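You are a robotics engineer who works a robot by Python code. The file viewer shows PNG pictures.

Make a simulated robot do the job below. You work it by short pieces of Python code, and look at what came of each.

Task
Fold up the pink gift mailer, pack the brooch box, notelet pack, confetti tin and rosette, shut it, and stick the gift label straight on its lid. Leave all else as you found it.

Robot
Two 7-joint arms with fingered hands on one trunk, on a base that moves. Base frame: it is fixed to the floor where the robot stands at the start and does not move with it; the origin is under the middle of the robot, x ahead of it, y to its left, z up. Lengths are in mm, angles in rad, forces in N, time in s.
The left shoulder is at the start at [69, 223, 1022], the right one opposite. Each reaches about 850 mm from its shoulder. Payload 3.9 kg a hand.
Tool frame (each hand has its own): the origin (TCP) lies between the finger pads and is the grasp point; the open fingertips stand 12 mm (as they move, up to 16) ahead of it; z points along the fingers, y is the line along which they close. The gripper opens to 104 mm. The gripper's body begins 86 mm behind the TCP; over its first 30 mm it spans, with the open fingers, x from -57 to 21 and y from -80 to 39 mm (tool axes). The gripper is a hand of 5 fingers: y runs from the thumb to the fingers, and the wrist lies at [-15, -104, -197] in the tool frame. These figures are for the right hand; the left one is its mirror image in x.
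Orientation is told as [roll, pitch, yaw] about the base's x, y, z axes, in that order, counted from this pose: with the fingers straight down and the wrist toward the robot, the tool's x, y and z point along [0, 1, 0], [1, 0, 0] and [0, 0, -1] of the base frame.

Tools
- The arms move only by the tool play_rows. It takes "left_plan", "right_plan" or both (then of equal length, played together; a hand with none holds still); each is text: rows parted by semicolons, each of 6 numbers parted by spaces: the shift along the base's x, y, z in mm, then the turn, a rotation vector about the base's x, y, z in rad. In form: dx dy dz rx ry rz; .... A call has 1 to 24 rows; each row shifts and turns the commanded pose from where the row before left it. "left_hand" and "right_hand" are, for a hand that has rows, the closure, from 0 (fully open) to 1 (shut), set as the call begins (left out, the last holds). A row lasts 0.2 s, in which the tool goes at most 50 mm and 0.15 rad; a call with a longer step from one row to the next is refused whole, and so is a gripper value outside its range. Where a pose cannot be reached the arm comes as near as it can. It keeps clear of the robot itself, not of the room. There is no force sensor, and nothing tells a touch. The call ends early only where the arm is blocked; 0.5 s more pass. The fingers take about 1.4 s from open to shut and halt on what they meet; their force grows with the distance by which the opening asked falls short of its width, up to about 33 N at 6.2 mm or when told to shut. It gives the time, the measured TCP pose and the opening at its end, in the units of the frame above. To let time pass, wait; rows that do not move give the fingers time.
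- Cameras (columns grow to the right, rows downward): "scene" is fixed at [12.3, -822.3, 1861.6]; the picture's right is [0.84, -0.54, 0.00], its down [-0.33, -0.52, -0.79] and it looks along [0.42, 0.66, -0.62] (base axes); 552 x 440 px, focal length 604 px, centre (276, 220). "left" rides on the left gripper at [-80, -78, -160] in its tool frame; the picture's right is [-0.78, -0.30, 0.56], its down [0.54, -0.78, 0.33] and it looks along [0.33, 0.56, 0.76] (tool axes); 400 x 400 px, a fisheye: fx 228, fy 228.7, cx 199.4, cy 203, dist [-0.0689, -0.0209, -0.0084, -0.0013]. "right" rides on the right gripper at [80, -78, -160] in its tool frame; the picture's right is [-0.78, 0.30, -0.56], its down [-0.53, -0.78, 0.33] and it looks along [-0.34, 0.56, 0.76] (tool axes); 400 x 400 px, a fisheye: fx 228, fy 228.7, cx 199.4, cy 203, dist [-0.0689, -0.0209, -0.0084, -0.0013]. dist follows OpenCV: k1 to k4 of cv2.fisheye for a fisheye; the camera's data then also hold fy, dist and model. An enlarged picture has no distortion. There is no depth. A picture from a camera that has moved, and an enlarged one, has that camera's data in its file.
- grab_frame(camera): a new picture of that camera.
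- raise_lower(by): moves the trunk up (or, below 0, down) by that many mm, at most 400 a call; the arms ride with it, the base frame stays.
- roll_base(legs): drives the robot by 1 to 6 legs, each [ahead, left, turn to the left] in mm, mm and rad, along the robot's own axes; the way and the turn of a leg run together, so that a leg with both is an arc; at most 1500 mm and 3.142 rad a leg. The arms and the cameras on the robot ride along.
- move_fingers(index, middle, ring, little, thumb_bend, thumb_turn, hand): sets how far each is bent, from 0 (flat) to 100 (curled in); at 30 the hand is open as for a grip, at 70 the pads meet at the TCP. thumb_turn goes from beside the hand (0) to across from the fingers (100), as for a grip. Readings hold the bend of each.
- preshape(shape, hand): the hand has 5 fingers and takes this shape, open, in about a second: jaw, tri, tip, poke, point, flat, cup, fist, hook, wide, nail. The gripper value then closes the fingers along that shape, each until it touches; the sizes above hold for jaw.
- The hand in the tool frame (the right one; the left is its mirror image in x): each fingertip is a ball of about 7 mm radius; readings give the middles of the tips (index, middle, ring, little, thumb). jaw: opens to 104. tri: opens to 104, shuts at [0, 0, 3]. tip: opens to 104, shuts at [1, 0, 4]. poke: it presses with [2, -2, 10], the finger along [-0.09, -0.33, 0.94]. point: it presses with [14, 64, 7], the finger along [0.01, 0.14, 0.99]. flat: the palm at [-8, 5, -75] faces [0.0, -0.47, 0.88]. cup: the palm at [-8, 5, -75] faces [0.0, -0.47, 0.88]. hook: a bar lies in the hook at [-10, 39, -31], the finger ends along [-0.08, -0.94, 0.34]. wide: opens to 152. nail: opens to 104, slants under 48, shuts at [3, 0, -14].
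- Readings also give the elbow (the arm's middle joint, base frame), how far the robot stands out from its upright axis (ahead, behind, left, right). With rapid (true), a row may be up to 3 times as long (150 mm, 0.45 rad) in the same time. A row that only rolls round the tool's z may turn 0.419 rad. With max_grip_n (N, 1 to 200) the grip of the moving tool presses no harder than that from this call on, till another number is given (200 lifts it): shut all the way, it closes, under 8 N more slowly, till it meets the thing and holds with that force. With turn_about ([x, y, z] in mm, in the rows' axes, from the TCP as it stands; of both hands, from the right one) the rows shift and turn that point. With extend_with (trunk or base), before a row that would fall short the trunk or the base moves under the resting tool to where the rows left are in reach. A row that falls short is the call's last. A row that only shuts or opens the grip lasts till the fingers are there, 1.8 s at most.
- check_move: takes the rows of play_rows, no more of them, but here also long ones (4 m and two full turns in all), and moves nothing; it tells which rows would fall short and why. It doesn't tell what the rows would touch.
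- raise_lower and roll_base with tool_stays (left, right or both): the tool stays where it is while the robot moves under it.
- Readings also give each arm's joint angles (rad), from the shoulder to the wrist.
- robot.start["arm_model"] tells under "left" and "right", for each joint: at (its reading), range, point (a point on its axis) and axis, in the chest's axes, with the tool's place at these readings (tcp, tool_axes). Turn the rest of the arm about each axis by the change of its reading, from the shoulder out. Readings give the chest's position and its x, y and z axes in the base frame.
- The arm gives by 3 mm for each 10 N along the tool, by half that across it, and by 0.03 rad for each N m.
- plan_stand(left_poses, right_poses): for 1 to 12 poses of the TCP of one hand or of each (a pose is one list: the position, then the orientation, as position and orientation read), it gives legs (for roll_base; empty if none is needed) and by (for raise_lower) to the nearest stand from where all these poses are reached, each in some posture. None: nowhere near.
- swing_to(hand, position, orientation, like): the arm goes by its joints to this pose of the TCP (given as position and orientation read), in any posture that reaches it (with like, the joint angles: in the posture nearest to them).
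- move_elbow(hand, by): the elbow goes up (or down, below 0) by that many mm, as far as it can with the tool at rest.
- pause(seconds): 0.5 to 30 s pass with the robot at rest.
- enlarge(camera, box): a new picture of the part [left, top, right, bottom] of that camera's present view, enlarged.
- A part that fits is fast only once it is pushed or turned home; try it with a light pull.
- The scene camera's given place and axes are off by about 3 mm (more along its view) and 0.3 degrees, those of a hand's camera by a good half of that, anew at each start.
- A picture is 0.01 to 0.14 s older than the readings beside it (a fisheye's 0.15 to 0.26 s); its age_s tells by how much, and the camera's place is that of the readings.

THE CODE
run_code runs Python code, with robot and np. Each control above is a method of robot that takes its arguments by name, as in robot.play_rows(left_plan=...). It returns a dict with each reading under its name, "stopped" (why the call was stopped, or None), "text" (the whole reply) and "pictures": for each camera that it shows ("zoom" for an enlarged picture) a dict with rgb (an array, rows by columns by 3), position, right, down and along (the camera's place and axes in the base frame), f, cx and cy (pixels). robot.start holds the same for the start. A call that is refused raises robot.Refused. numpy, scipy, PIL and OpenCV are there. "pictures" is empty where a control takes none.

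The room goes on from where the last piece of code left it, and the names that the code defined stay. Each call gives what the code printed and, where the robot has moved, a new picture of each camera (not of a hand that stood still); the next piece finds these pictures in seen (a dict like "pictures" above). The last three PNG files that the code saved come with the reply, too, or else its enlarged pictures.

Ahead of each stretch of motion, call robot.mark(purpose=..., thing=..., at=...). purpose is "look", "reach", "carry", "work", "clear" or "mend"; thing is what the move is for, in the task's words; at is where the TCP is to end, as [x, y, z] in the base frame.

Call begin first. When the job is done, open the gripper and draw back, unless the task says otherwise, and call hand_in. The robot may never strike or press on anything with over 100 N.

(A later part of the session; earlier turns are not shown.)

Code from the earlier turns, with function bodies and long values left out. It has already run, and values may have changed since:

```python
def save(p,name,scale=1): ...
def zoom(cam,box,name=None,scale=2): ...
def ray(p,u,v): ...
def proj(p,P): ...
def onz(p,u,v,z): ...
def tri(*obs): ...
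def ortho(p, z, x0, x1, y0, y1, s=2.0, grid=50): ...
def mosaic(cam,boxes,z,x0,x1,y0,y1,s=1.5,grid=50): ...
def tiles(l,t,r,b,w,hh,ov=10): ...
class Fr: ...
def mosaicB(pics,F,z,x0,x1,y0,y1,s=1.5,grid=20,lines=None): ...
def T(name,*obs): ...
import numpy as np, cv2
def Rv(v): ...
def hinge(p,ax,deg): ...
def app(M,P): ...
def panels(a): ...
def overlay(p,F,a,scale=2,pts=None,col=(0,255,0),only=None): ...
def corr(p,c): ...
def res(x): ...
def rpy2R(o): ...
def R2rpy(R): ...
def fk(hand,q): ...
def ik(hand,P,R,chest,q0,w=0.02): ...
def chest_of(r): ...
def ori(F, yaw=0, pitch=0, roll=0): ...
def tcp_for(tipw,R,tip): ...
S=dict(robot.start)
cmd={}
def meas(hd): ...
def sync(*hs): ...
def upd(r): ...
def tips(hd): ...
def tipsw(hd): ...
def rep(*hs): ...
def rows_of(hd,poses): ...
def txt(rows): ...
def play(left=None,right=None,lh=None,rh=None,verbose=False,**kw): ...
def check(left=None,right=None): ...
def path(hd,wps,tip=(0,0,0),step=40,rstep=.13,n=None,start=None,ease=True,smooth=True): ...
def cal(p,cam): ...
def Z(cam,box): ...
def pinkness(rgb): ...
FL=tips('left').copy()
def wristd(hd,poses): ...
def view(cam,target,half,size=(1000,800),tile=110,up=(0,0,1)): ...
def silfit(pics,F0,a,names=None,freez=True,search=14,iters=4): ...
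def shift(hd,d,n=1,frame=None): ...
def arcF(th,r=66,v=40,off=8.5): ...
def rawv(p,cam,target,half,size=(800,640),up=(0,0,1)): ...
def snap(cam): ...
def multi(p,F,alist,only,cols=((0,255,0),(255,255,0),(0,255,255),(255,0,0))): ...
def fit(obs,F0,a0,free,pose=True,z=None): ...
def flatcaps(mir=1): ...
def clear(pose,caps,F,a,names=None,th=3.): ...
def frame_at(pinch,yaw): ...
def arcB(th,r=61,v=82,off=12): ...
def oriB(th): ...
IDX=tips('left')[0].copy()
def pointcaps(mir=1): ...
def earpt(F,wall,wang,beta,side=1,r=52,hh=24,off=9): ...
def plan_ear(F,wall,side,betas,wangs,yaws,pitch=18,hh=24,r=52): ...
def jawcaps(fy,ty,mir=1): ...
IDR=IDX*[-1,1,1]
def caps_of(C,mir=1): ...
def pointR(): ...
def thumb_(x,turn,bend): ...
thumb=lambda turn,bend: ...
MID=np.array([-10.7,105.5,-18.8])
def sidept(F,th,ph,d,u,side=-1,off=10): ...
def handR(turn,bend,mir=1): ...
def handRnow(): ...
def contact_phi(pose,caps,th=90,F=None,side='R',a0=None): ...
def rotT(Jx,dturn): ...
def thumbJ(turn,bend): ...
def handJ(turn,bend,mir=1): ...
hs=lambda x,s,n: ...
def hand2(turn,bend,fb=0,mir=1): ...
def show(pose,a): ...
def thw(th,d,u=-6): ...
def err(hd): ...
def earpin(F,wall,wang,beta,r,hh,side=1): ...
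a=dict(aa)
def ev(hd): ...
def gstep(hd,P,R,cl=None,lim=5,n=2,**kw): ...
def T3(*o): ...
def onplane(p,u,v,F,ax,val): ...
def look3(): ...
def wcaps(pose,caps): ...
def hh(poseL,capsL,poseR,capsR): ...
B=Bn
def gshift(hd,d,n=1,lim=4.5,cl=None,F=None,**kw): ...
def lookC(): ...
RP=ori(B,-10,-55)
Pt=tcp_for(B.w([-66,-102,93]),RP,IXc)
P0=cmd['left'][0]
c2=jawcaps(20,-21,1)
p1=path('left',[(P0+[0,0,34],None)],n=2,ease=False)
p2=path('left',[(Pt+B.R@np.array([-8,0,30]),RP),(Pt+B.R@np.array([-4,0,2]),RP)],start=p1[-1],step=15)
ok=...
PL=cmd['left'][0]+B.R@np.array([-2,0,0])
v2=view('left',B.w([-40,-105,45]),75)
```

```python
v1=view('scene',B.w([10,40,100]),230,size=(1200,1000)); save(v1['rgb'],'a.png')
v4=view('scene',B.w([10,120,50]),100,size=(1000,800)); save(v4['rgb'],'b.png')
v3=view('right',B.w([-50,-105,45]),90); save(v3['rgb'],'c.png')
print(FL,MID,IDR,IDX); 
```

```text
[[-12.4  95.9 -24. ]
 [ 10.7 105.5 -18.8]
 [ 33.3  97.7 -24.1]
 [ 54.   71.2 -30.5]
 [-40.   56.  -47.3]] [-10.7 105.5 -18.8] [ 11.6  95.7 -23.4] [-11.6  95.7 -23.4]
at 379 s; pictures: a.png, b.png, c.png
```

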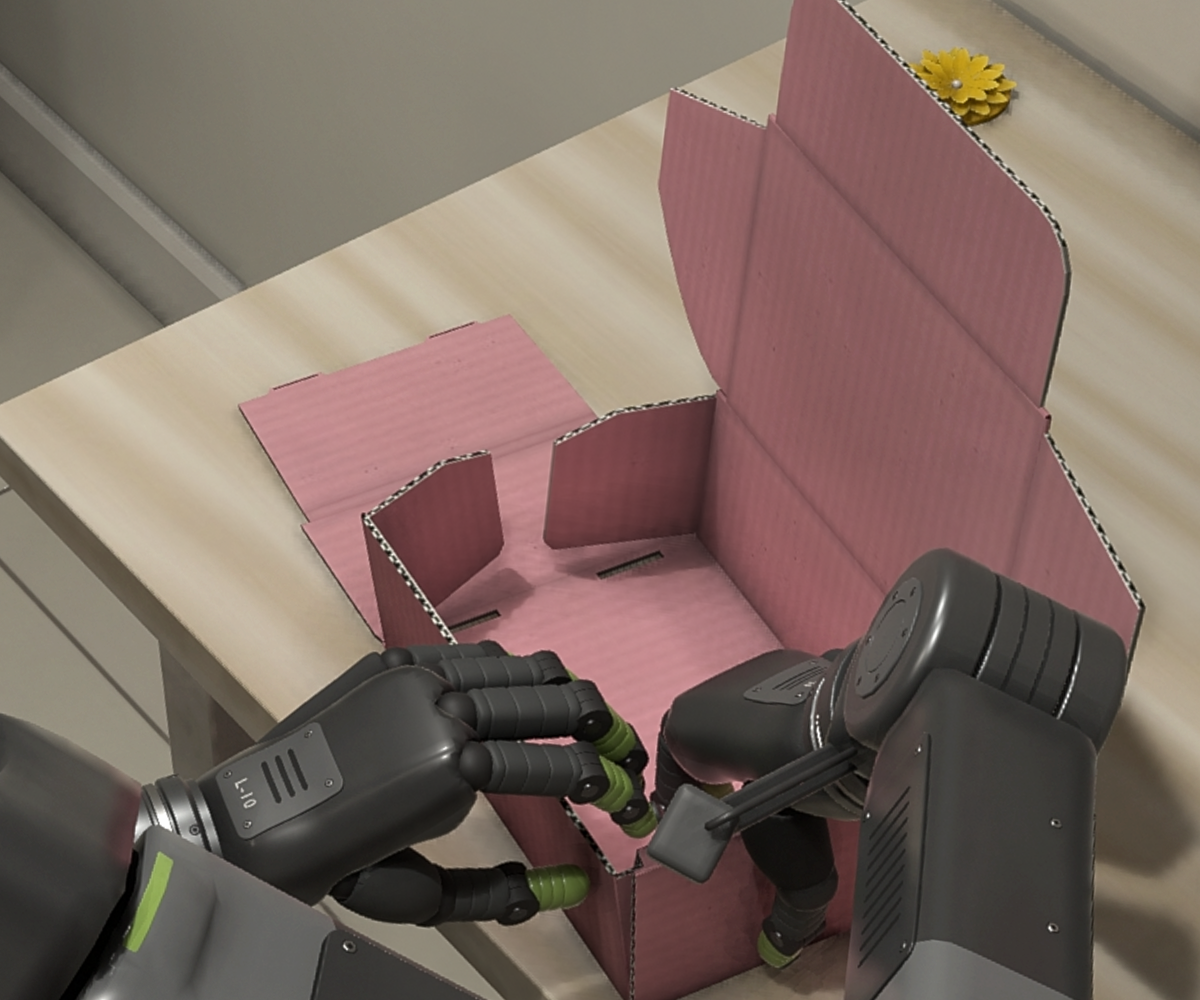

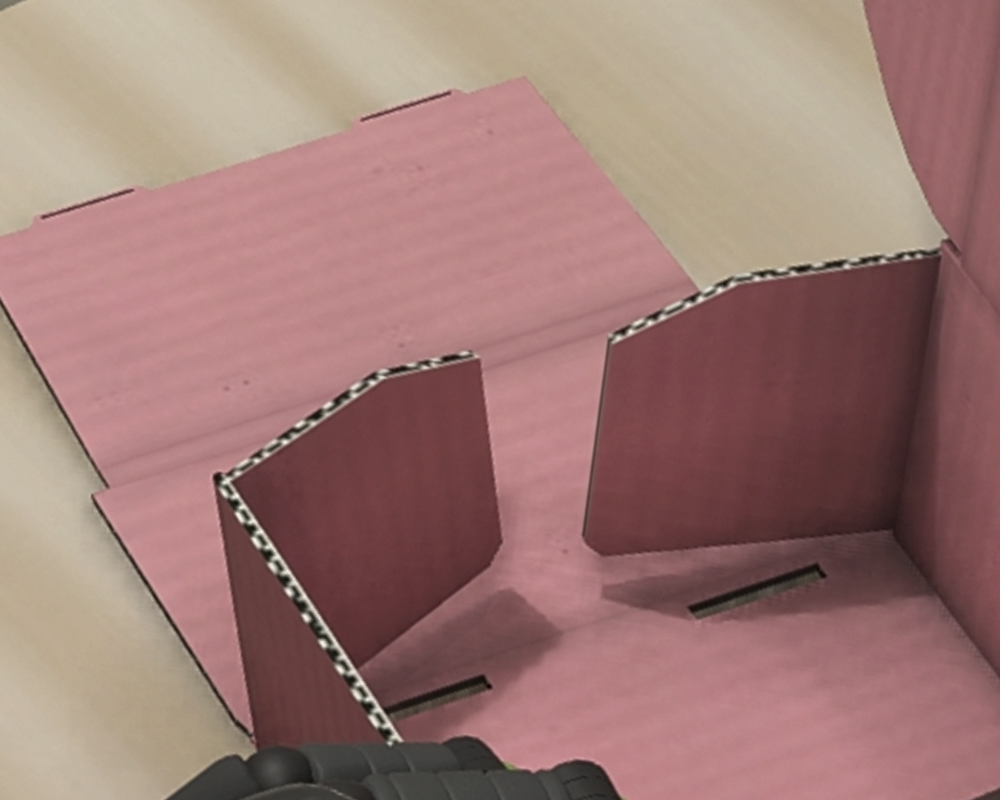

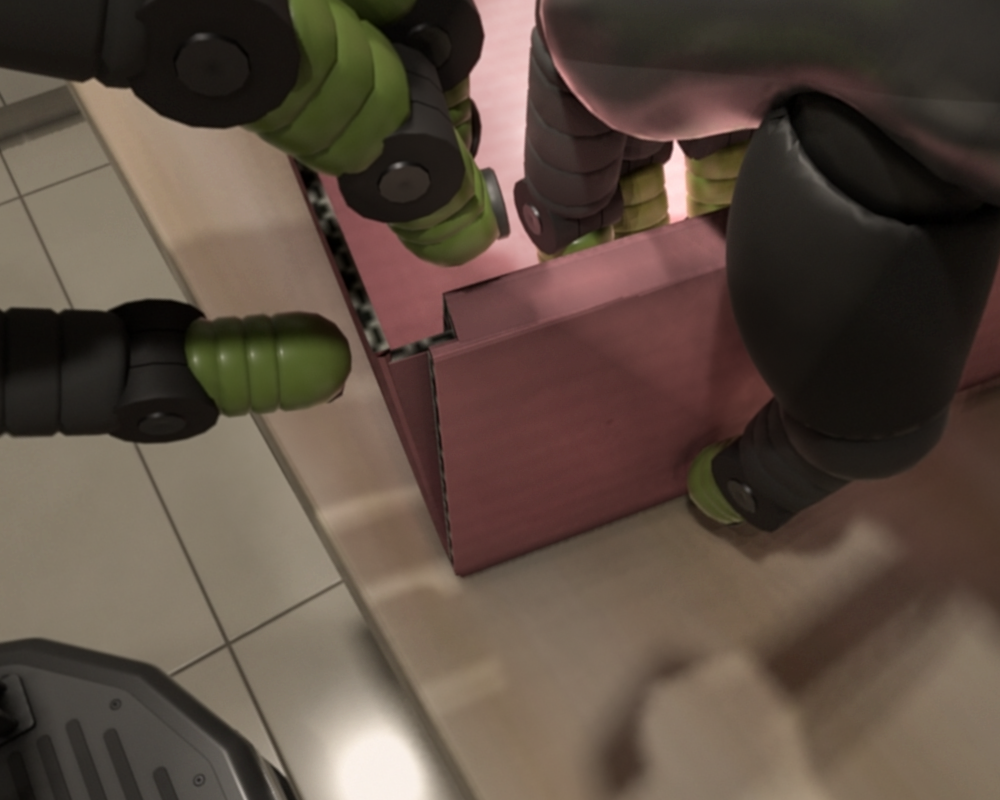

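```python
obs=[(v4,(893,528),'base',2),(v4,(222,478),'front',2),(v1,(239,406),'iL',11),(v4,(525,77),'iL',2),(v4,(93,495),'sL',3),(v3,(458,572),'base',0),(v3,(381,352),'front',8),
(v1,(773,117),'lid',2),(v1,(1044,409),'lid',3),(v4,(947,243),'back',2),(v4,(611,339),'ebL',3),(v4,(735,279),'ebL',4),(v4,(586,535),'ebL',2),(v4,(477,354),'efL',3),(v4,(381,374),'efL',4),(v4,(501,541),'efL',2)]
Bn,aa=fit(obs,B,dict(a),['front','back','lid','efL','ebL'],z=783)
B=Bn; a.update(aa); a['iR']=168
save(overlay(v1,B,a,1),'a.png')
pn=panels(a); print(pn['efL'].round(1),pn['ebL'].round(1)); print(B.l(tipsw('right')).round(0))
cF=hand2(0,0,mir=-1); print(thumbJ(0,0))
KL={'idx':((-12,96,-24),(-8,28,-81)),'lit':((54,71.2,-30.5),(47,22,-84))}
```

```text
fit T [-42.4 -33.6   1. ] yaw -10.0 {'front': 84.6, 'back': 84.1, 'ebL': 78.5, 'efL': 71.9, 'lid': -0.1, 'efR': 89.0, 'ebR': 89.0, 'sR': 90.0, 'iR': 178.0, 'sL': 0.3, 'iL': 0.0} res mm [0.5 1.2 0.1 0.7 0.6 0.8 0.4 1.5 4.  0.9 0.2 0.2 0.1 0.6 0.4 0.6]
[[-71.7 105.7   2.5]
 [-13.2 125.    9. ]
 [ -8.8 126.5  13.9]
 [-13.7 126.5  65.7]
 [-37.6 119.1  76.5]
 [-78.6 105.7  75.7]] [[ 71.8 105.7   2.5]
 [ 11.4 118.1   9.7]
 [  7.  119.1  14.7]
 [ 12.4 119.1  66.4]
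 [ 37.1 114.3  77. ]
 [ 79.3 105.7  75.6]]
[[ -26.  -81.   14.]
 [  -9.  -78.   16.]
 [   7.  -81.   18.]
 [  23.  -78.   32.]
 [ -16. -116.   15.]]
[[  14.9  -24.   -98.3]
 [  45.8  -43.7  -95.7]
 [  66.9  -71.6 -110.1]
 [  62.4  -89.3 -122.2]]
at 379 s; pictures: a.png
```

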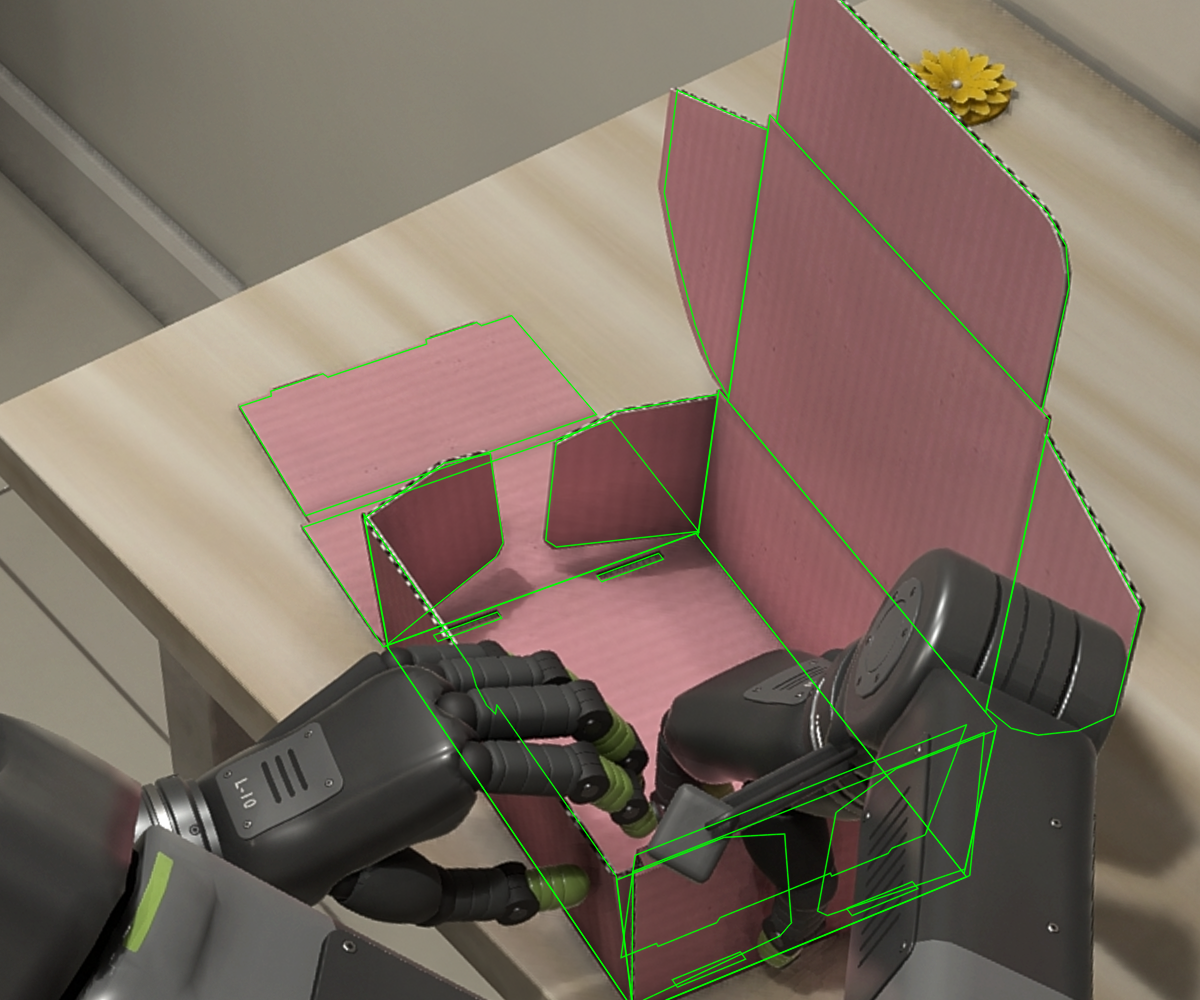

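```python
def onf(k,s): t,kn=map(np.array,KL[k]); return kn+(t-kn)*s
CI=onf('idx',.36); CL=onf('lit',.68)
for yaw,pit,roll in [(-80,-42,3),(-78,-42,4),(-75,-44,3)]:
    R=ori(B,yaw,pit,roll); P=tcp_for(B.w([-31,119,83]),R,CI)
    print(yaw,pit,roll,'TCP',B.l(P).round(),'lit',B.l(P+R@CL).round(1),'tips',B.l(P+FL@R.T).round().tolist(),wristd('left',[(P,R)]))
RF=ori(B,-80,-42,4); PF=tcp_for(B.w([-31,119,83]),RF,CI)
P0,R0=cmd['left']
p1=path('left',[(P0+B.R@np.array([-8,4,25]),None),(B.w([-75,-30,122]),ori(B,-30,-50)),(B.w([-45,70,125]),ori(B,-65,-44,3)),(PF+[0,0,112],RF)],step=45,rstep=.14)
print(len(p1),wristd('left',p1)); print([min(v[0] for k,v in clear(p,c2,B,a,['front','lid','wL','efL','ebL','sR']).items() if k!='table') for p in p1])
r=check(left=p1+[(PF+[0,0,60],RF),(PF,RF),(PF-[0,0,10],RF)])
print(clear((PF,RF),flatcaps() if callable(flatcaps) else flatcaps,B,dict(a,front=90,back=90),['front','back','lid','wL','efL','ebL']))
```

```text
-80 -42 3 TCP [-17. 120.   4.] lit [ 31.5 119.   78.6] tips [[-24.0, 63.0, 85.0], [0.0, 56.0, 89.0], [21.0, 69.0, 88.0], [38.0, 97.0, 77.0], [-59.0, 103.0, 74.0]] [582]
-78 -42 4 TCP [-16. 121.   4.] lit [ 31.5 121.2  79.7] tips [[-22.0, 63.0, 85.0], [2.0, 57.0, 89.0], [23.0, 71.0, 89.0], [39.0, 99.0, 78.0], [-58.0, 102.0, 73.0]] [576]
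-75 -44 3 TCP [-17. 118.   4.] lit [ 31.3 124.2  79. ] tips [[-19.0, 64.0, 87.0], [5.0, 59.0, 91.0], [25.0, 74.0, 90.0], [40.0, 102.0, 78.0], [-57.0, 100.0, 74.0]] [573]
11 [415, 387, 366, 357, 360, 373, 393, 420, 454, 498, 522]
[8, 13, 16, 17, 19, 19, 22, 28, 28, 18, 22]
every row is in reach
left fingertips at the last pose, as now bent (base frame): [[392.0, 199.0, 787.0], [409.0, 202.0, 789.0], [423.0, 209.0, 793.0], [435.0, 220.0, 804.0], [391.0, 231.0, 761.0]]
{'front': (3, 0), 'back': (25, 5), 'lid': (25, 5), 'efL': (-11, 0), 'ebL': (-5, 5), 'wL': (25, 5), 'table': 34}
at 379 s; pictures: scene
```

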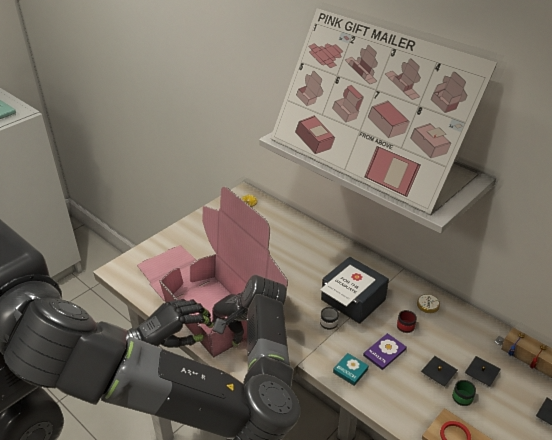

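```python
robot.mark(purpose="reach",thing="pink gift mailer, left ears",at=B.w([-17,126,20]).round().tolist())
CI=onf('idx',.45)
RF=ori(B,-85,-42,4); PF=tcp_for(B.w([-32,119,83]),RF,CI); print(B.l(PF),wristd('left',[(PF,RF)]),B.l(PF+FL@RF.T).round().tolist())
p1=path('left',[(P0+B.R@np.array([-8,4,25]),None),(B.w([-75,-30,122]),ori(B,-30,-50)),(B.w([-45,70,125]),ori(B,-65,-44,3)),(PF+[0,0,112],RF)],step=45,rstep=.14)
r=play(left=p1)
print(ev('left'))
r=upd(robot.preshape(shape='flat',hand='left'))
r=play(left=path('left',[(PF+[0,0,24],RF)],step=35))
rep('left'); print(B.l(tipsw('left')).round(0).tolist())
v4=view('scene',B.w([0,120,70]),100,size=(1000,800)); save(v4['rgb'],'a.png')
v2=view('left',B.w([0,115,70]),85); save(v2['rgb'],'b.png')
v3=view('right',B.w([0,115,70]),95); save(v3['rgb'],'c.png')
```

```text
[-17.2 126.8   3.5] [597] [[-30.0, 70.0, 84.0], [-7.0, 62.0, 89.0], [15.0, 73.0, 89.0], [34.0, 99.0, 77.0], [-61.0, 113.0, 73.0]]
[-1.9 -1.1  3. ]
left TCP(T) [-38.5  93.7  30.4] err [-1.2 -0.6  1.9] rot mrad [-3.7  3.4 -6.9] gap 96.1 q [0.7, 0.48, -0.86, 0.93, -0.85, 1.33, 1.23] elbow [-287.   363.9  209.8]
    tips(T) [[-60.9, 41.3, 112.1], [-38.7, 28.4, 117.7], [-17.0, 34.4, 116.2], [8.3, 58.0, 111.6], [-85.2, 88.3, 99.6]] bend [1.0, 0.0, 0.0, 1.0, 70.0, 0.0]
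[[-31.0, 71.0, 111.0], [-7.0, 62.0, 117.0], [13.0, 71.0, 115.0], [34.0, 99.0, 111.0], [-63.0, 113.0, 99.0]]
at 384 s; pictures: scene, left, a.png, b.png, c.png
```

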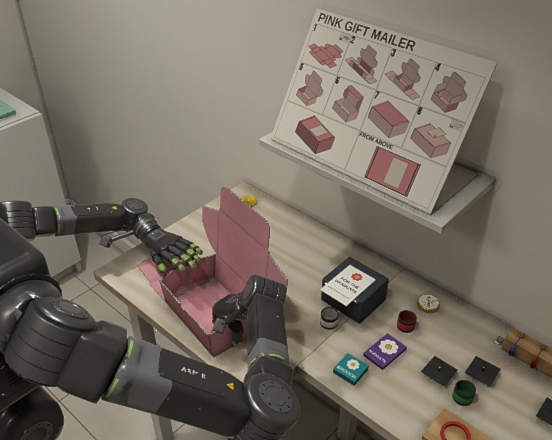

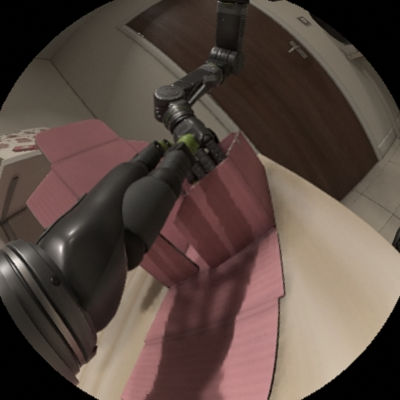

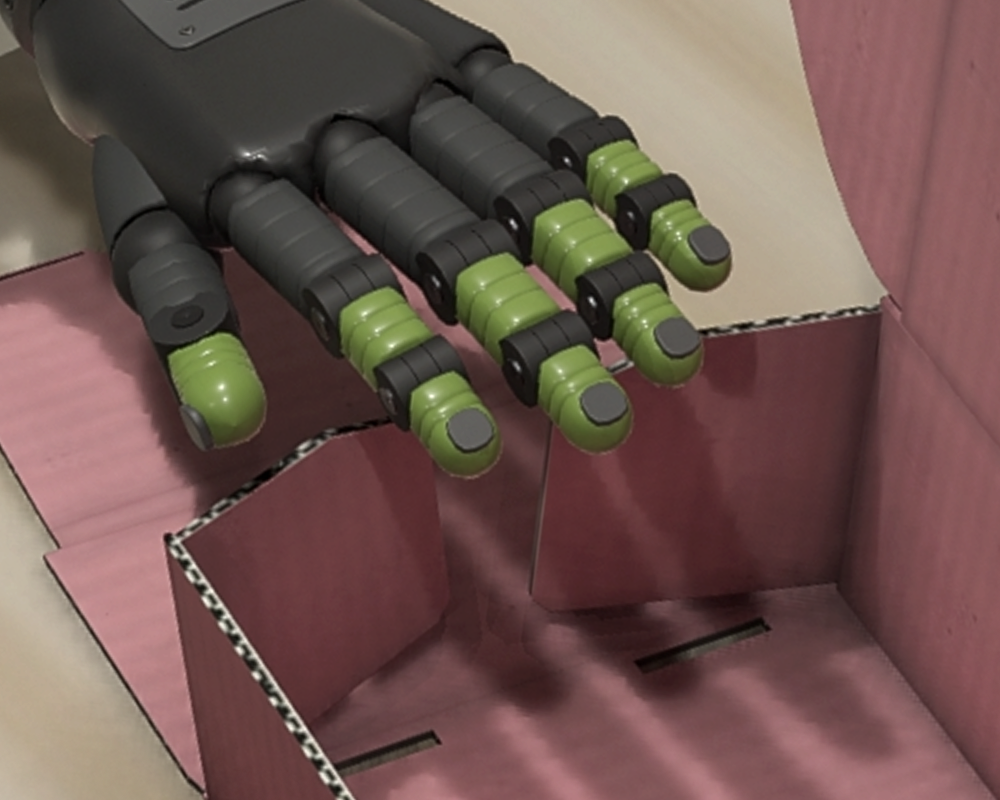

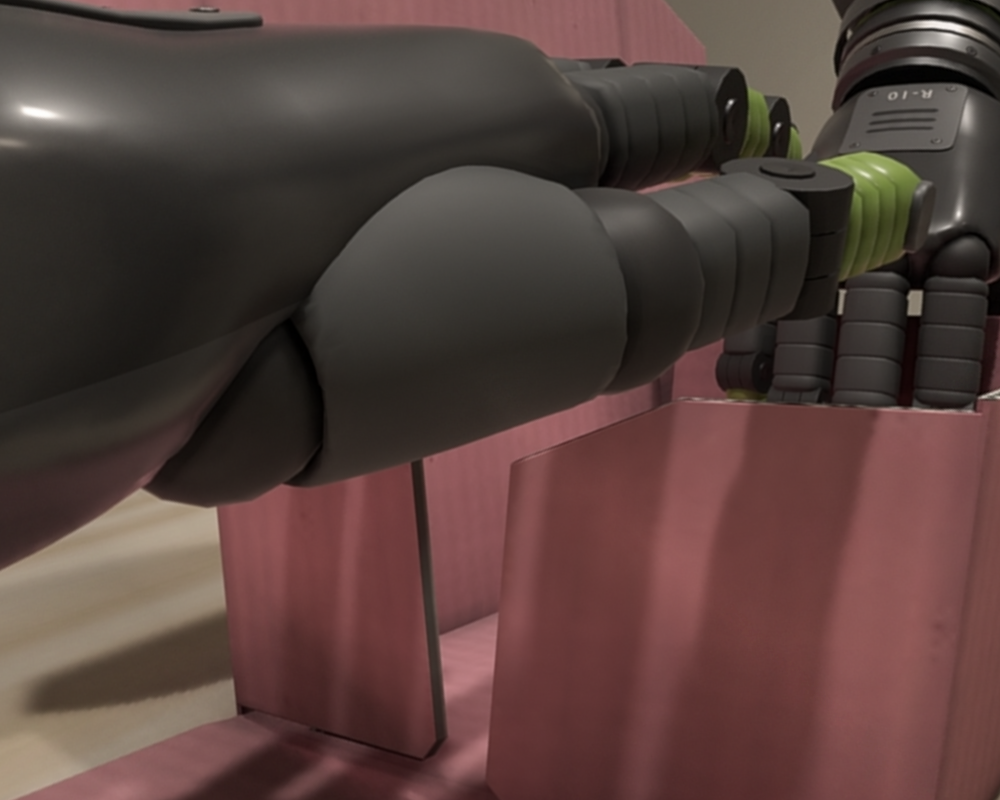

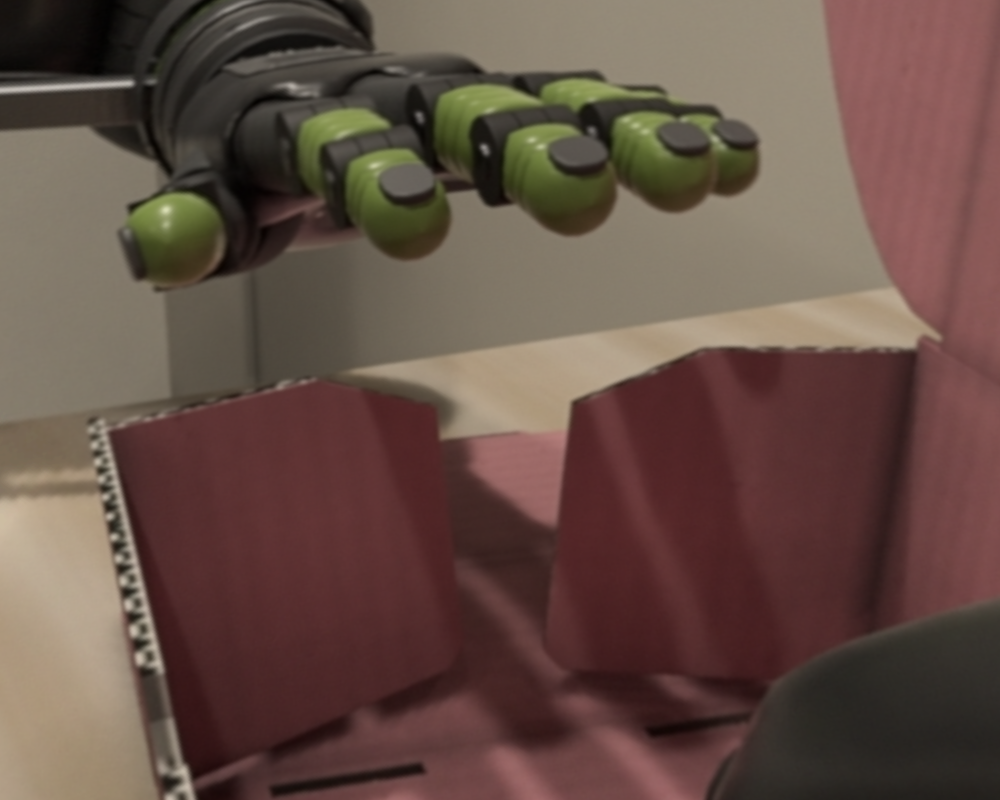

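```python
tl=tips('left'); print(tl.round(1))
for yaw,dv in [(-88,10),(-92,9),(-95,8)]:
    R=ori(B,yaw,-42,3); P=tcp_for(B.w([-31,119+dv,83]),R,CI)
    print(yaw,B.l(P).round(),B.l(P+tl@R.T).round().tolist(),wristd('left',[(P,R)]))
    r=check(left=[(P+[0,0,20],R),(P,R),(P-[0,0,8],R)])
```

```text
[[-11.9  95.7 -24.8]
 [ 11.7 106.4 -20.5]
 [ 32.6  98.5 -23.8]
 [ 55.2  75.3 -36.6]
 [-41.3  55.7 -46.9]]
-88 [-17. 136.   3.] [[-32.0, 81.0, 85.0], [-8.0, 71.0, 90.0], [13.0, 80.0, 88.0], [35.0, 106.0, 84.0], [-62.0, 124.0, 73.0]] [608]
every row is in reach
left fingertips at the last pose, as now bent (base frame): [[382.0, 177.0, 861.0], [406.0, 169.0, 865.0], [426.0, 180.0, 864.0], [446.0, 208.0, 859.0], [348.0, 218.0, 849.0]]
-92 [-17. 134.   3.] [[-35.0, 80.0, 85.0], [-12.0, 68.0, 90.0], [9.0, 76.0, 88.0], [33.0, 101.0, 84.0], [-62.0, 126.0, 73.0]] [619]
every row is in reach
left fingertips at the last pose, as now bent (base frame): [[379.0, 176.0, 861.0], [402.0, 167.0, 865.0], [422.0, 176.0, 864.0], [444.0, 203.0, 859.0], [348.0, 219.0, 849.0]]
-95 [-16. 132.   3.] [[-37.0, 79.0, 85.0], [-15.0, 67.0, 90.0], [7.0, 73.0, 88.0], [32.0, 96.0, 84.0], [-62.0, 126.0, 73.0]] [627]
every row is in reach
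left fingertips at the last pose, as now bent (base frame): [[376.0, 175.0, 861.0], [399.0, 164.0, 865.0], [420.0, 173.0, 864.0], [443.0, 198.0, 859.0], [348.0, 220.0, 849.0]]
at 384 s; pictures: scene
```

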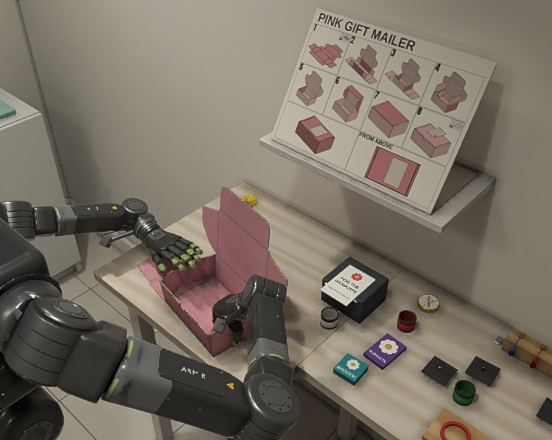

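```python
robot.mark(purpose="work",thing="pink gift mailer, hold front and back wall upright by the left ears",at=B.w([-17,135,-3]).round().tolist())
RF=ori(B,-90,-42,2); PF=tcp_for(B.w([-31,128,83]),RF,CI)
r=play(left=path('left',[(PF+[0,0,14],RF),(PF-[0,0,5],RF)],n=4))
print(ev('left'),B.l(tipsw('left')).round(0).tolist(),S['left_bend'])
def lookE():
    v4=view('scene',B.w([0,120,60]),100,size=(1000,800)); save(v4['rgb'],'a.png')
    v3=view('right',B.w([0,115,55]),95); save(v3['rgb'],'b.png')
    q3=view('right',B.w([-66,-103,78]),24,size=(600,600)); q4=view('scene',B.w([-66,-103,78]),26,size=(600,600)); save(np.hstack([q3['rgb'],q4['rgb']]),'c.png'); return v4,v3,q3,q4
v4,v3,q3,q4=lookE()
```

```text
[-1.1 -1.1  1. ] [[-34.0, 79.0, 81.0], [-11.0, 68.0, 86.0], [10.0, 76.0, 84.0], [33.0, 102.0, 78.0], [-63.0, 124.0, 70.0]] [1.0, 0.0, 0.0, 1.0, 70.0, 0.0]
at 385 s; pictures: scene, left, a.png, b.png, c.png
```

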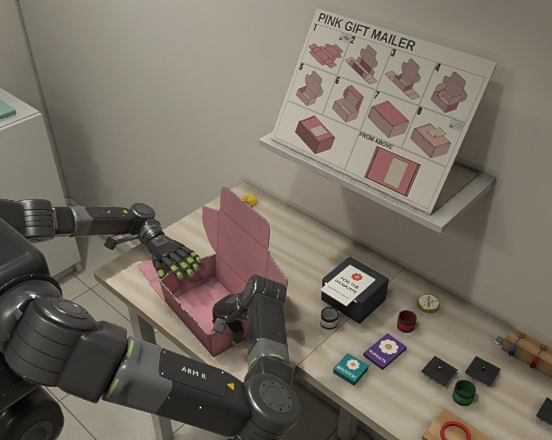

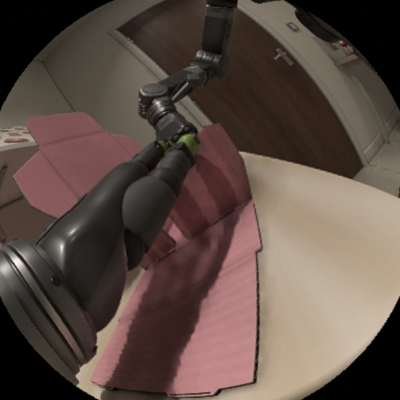

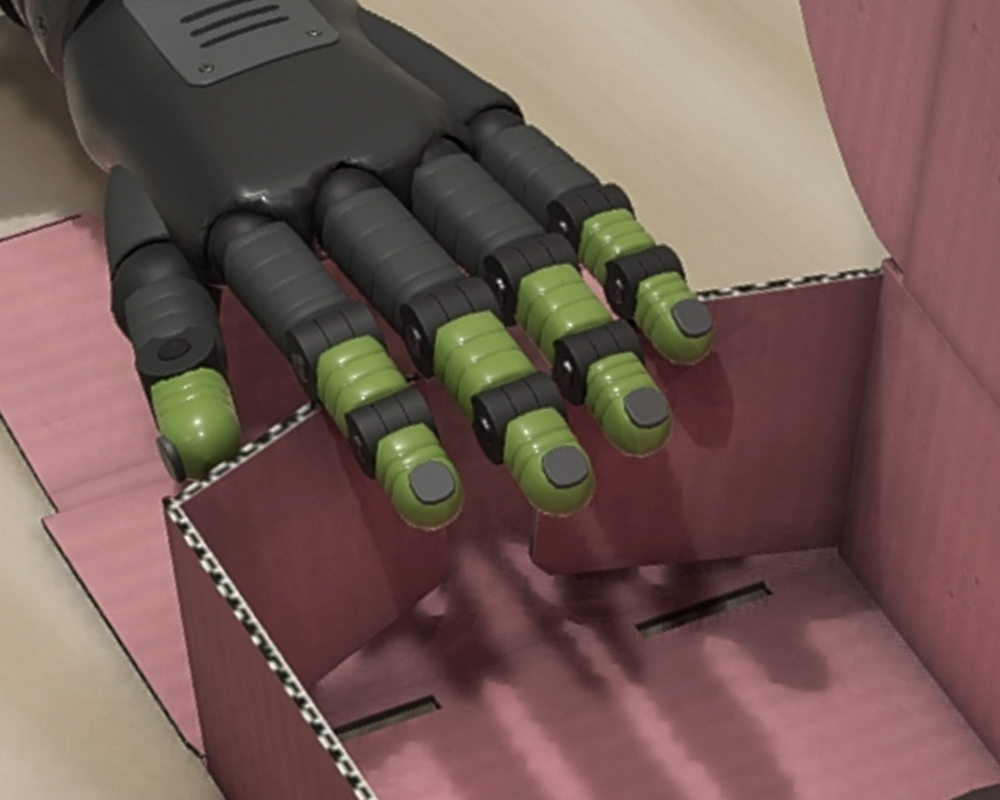

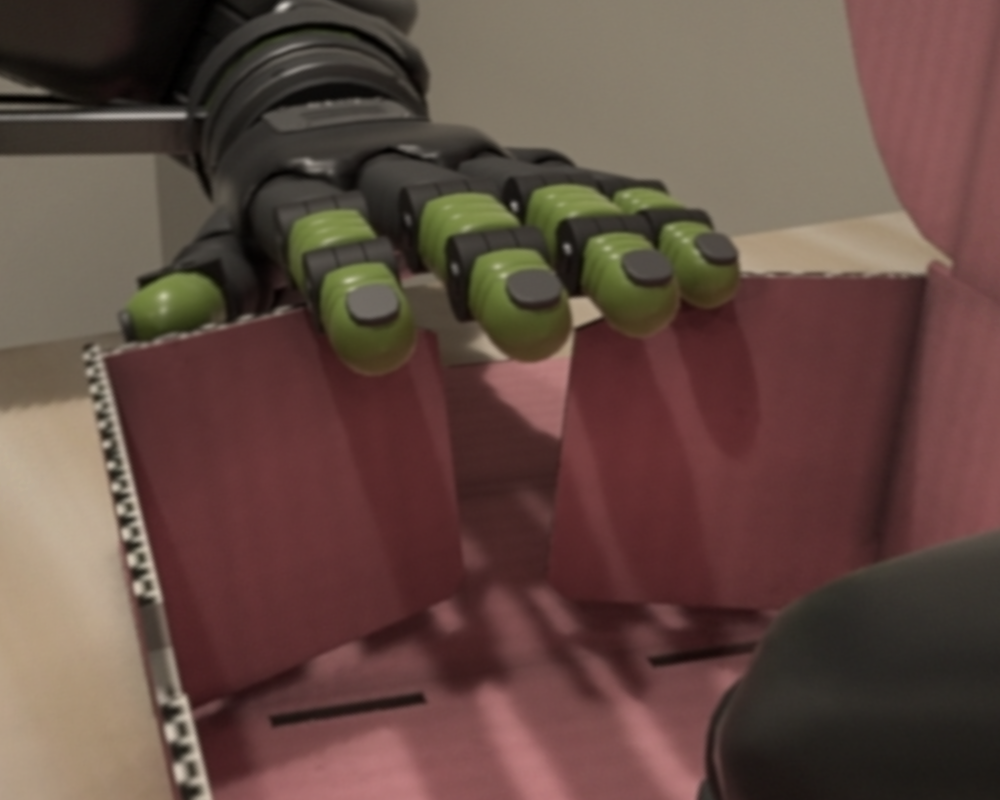

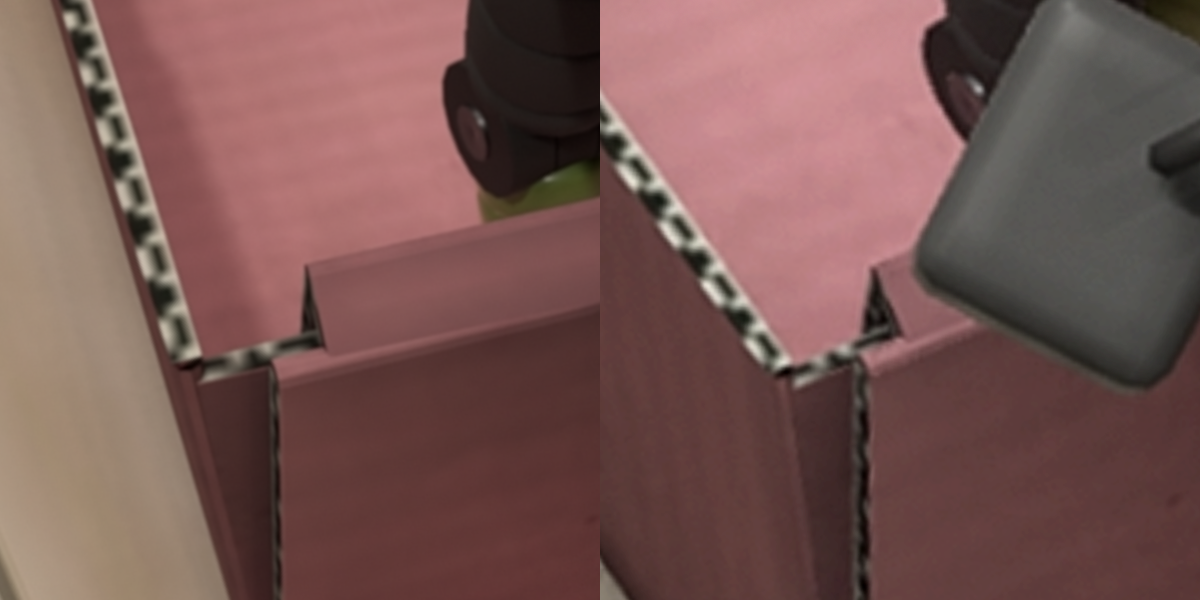

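```python
ok=gshift('left',[0,0,-6],n=2,lim=5)
print(B.l(tipsw('left')).round(0).tolist())
v4,v3,q3,q4=lookE()
```

```text
left t None err [-1.7  0.9  2.8] gap 96.1 bend [0.0, 0.0, 0.0, 0.0, 70.0, 0.0] tips [[-36.0, 80.0, 79.0], [-12.0, 70.0, 82.0], [-64.0, 126.0, 65.0]]
[[-36.0, 80.0, 79.0], [-12.0, 70.0, 82.0], [9.0, 78.0, 80.0], [31.0, 103.0, 76.0], [-64.0, 126.0, 65.0]]
at 386 s; pictures: scene, left, a.png, b.png, c.png
```

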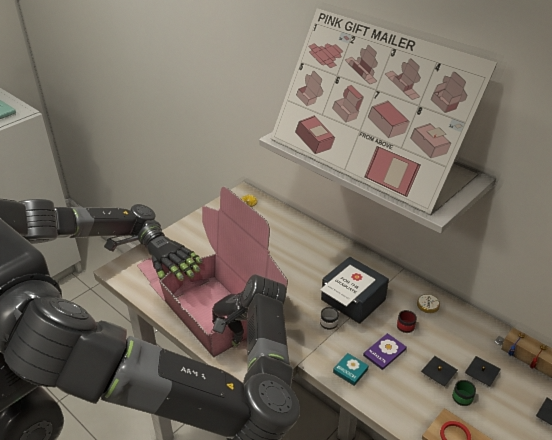

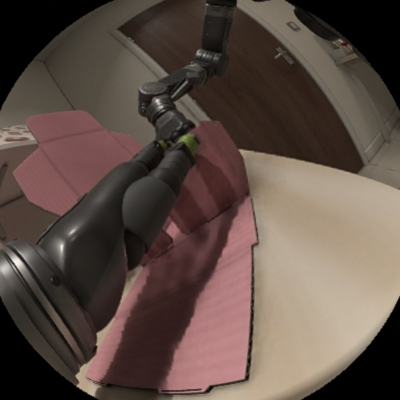

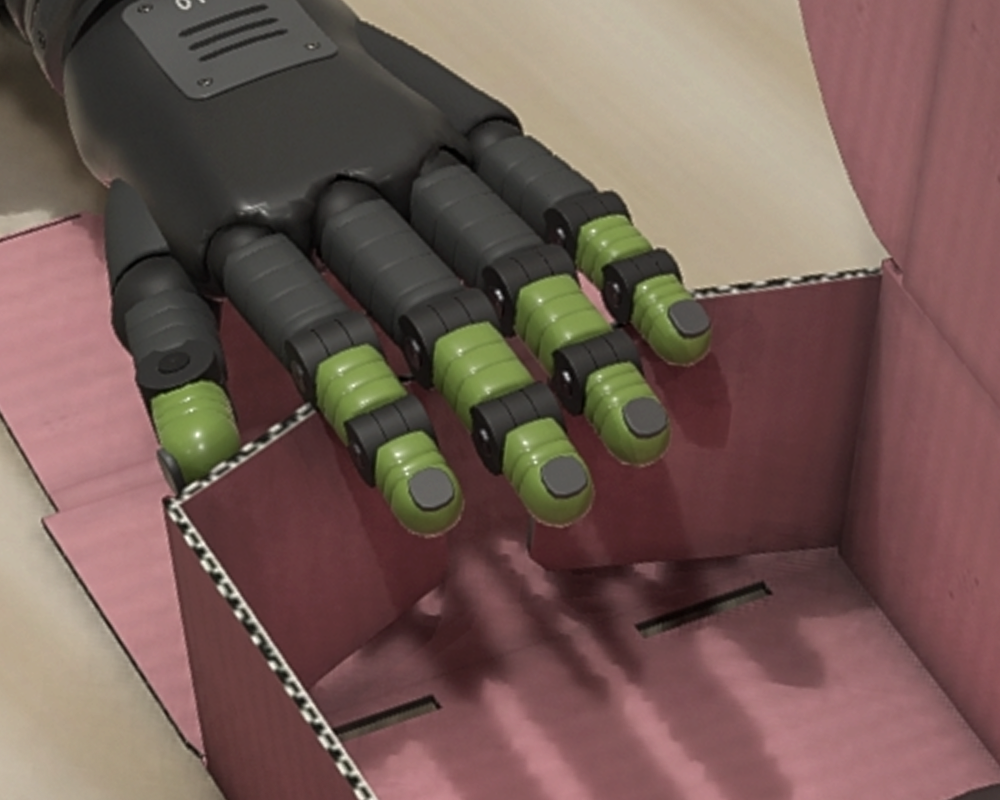

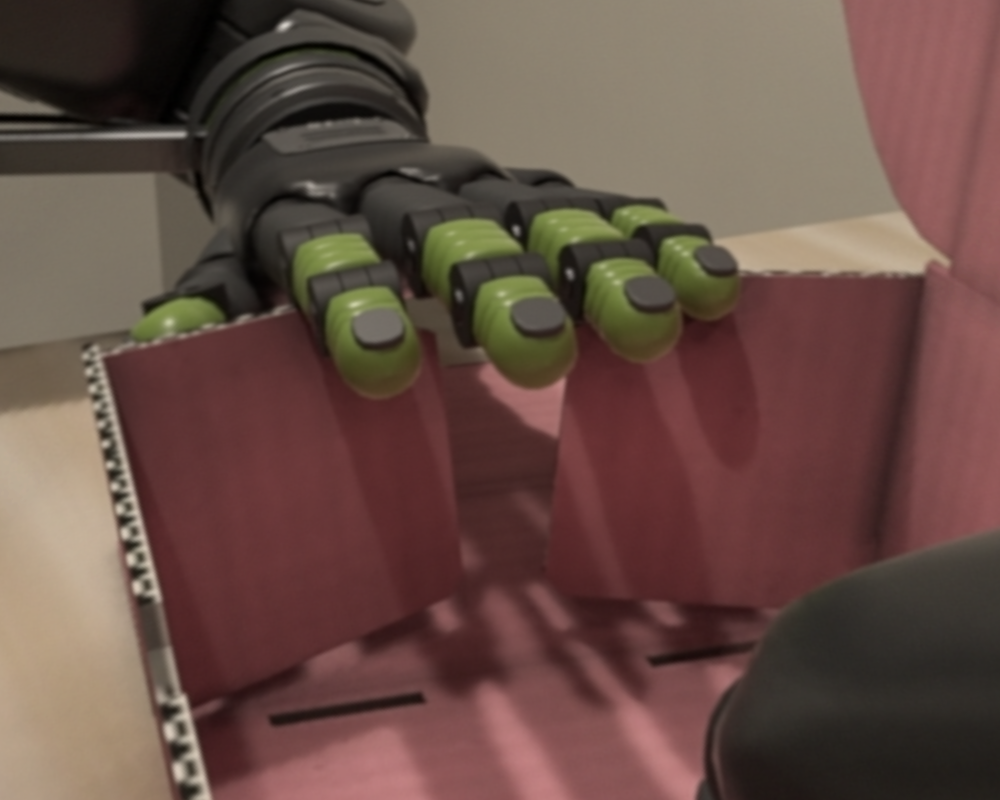

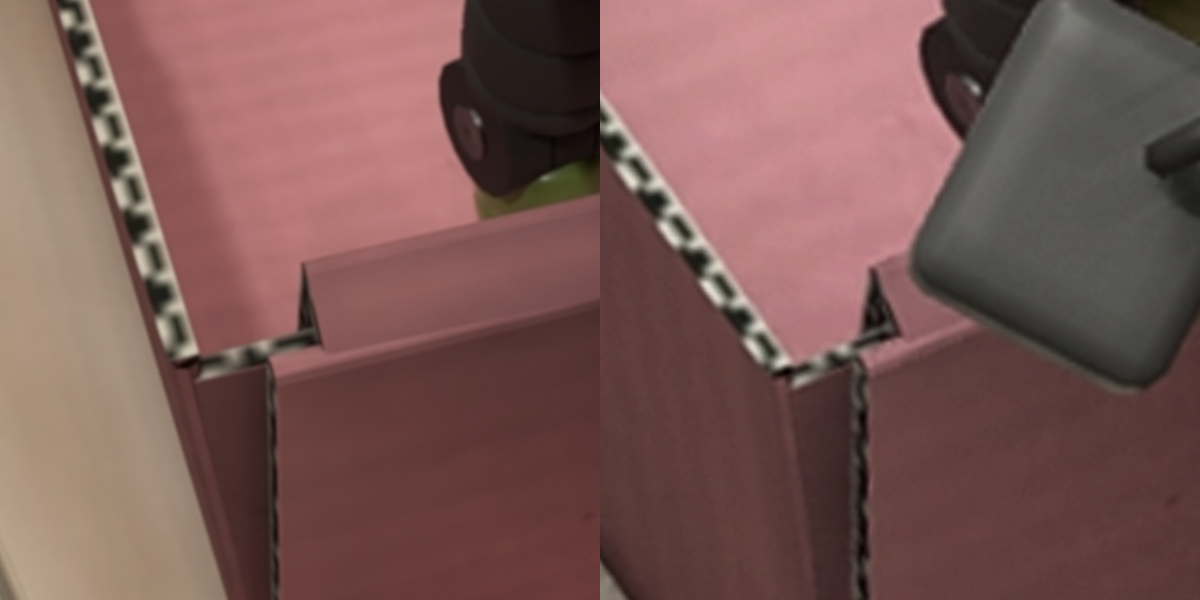

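```python
ok=gshift('left',[0,0,-4.5],n=2,lim=7)
print(B.l(tipsw('left')).round(0).tolist())
v4,v3,q3,q4=lookE()
```

```text
left t None err [2.  0.9 6.1] gap 0.0 bend [0.0, 0.0, 0.0, 0.0, 70.0, 0.0] tips [[-30.0, 82.0, 80.0], [-8.0, 72.0, 81.0], [-61.0, 127.0, 64.0]]
[[-30.0, 82.0, 80.0], [-8.0, 72.0, 81.0], [13.0, 80.0, 79.0], [35.0, 105.0, 76.0], [-61.0, 127.0, 64.0]]
at 387 s; pictures: scene, left, a.png, b.png, c.png
```

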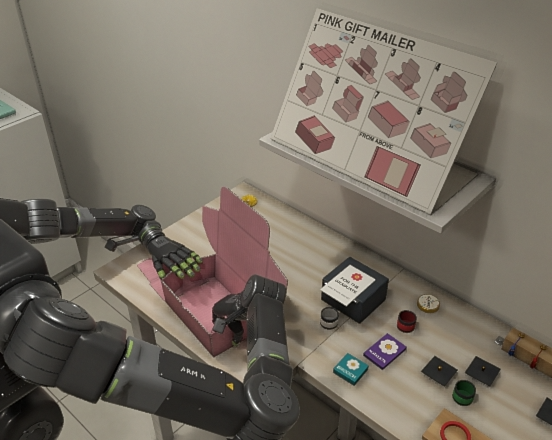

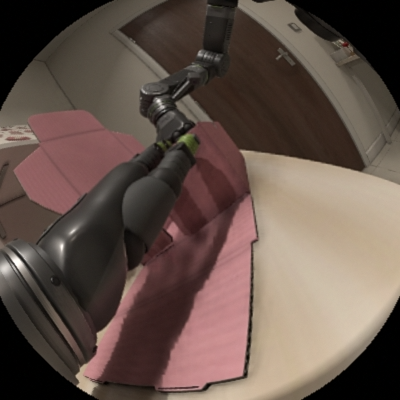

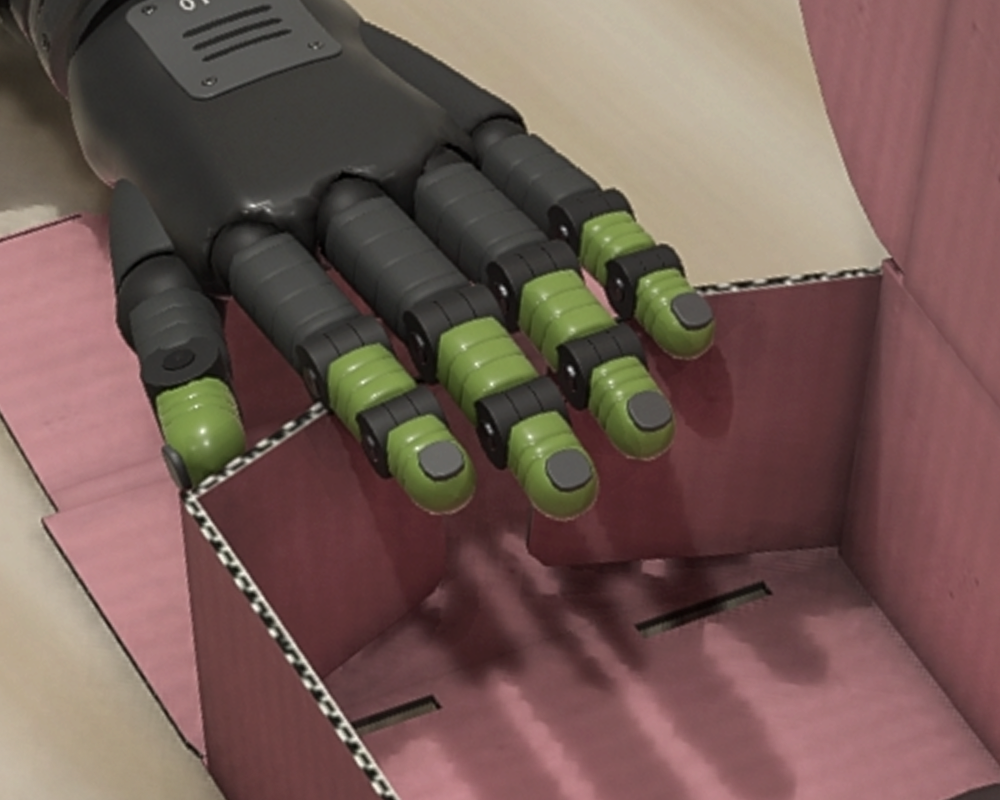

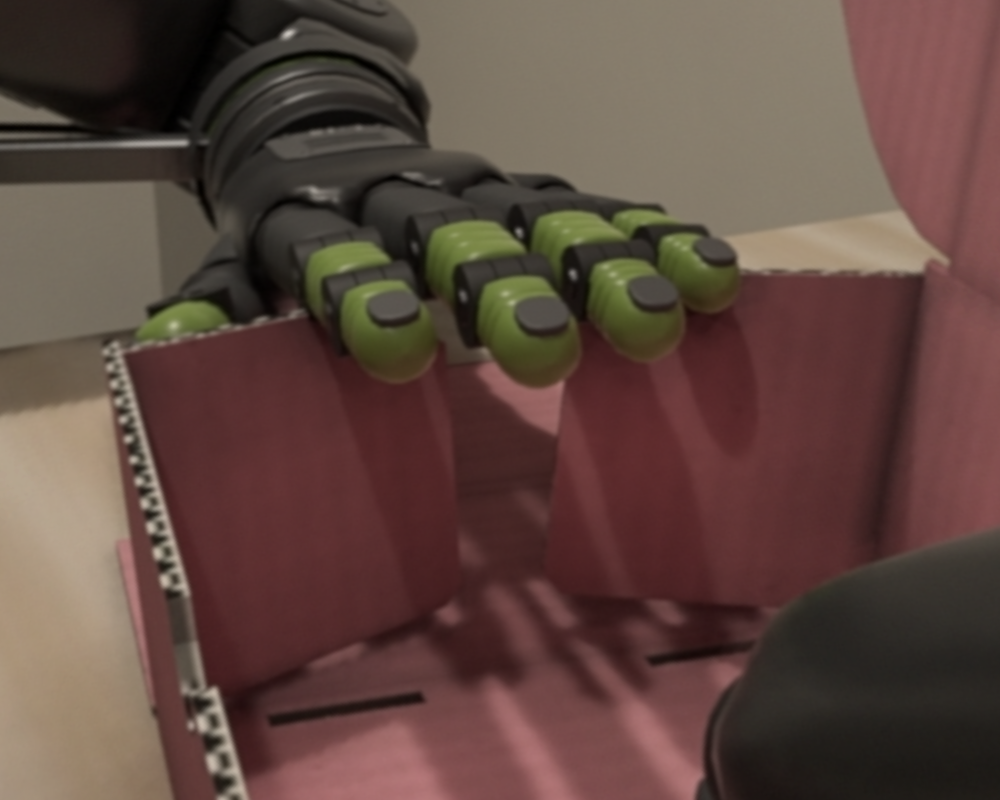

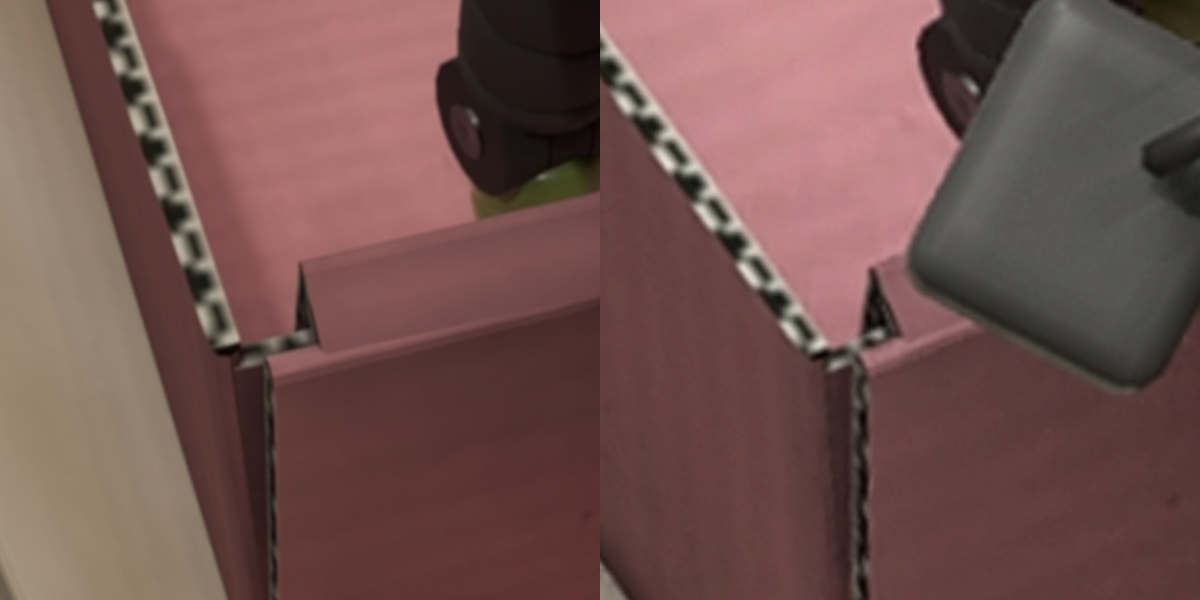

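```python
Pc,Rc=cmd['left']; Rn=ori(B,-90,-42,-1.5); Pn=tcp_for(Pc+Rc@CI+B.R@np.array([-1.5,0,0.5]),Rn,CI)
r=play(left=path('left',[(Pn,Rn)],n=4,ease=False),right=path('right',[(cmd['right'][0]+B.R@np.array([0,5.5,3]),None)],n=4,ease=False),rh=0.61,max_grip_n=200)
print('L',ev('left'),B.l(tipsw('left')).round(0).tolist()); print('R',ev('right'),B.l(tipsw('right')).round(0).tolist())
v4,v3,q3,q4=lookE()
```

```text
L [-0.1  1.4  7.4] [[-36.0, 83.0, 77.0], [-13.0, 72.0, 82.0], [8.0, 80.0, 79.0], [30.0, 106.0, 73.0], [-66.0, 127.0, 67.0]]
R [-0.2  1.3  0.1] [[-28.0, -64.0, 16.0], [-12.0, -63.0, 16.0], [6.0, -61.0, 20.0], [20.0, -57.0, 33.0], [-16.0, -120.0, 19.0]]
at 389 s; pictures: scene, right, left, a.png, b.png, c.png
```

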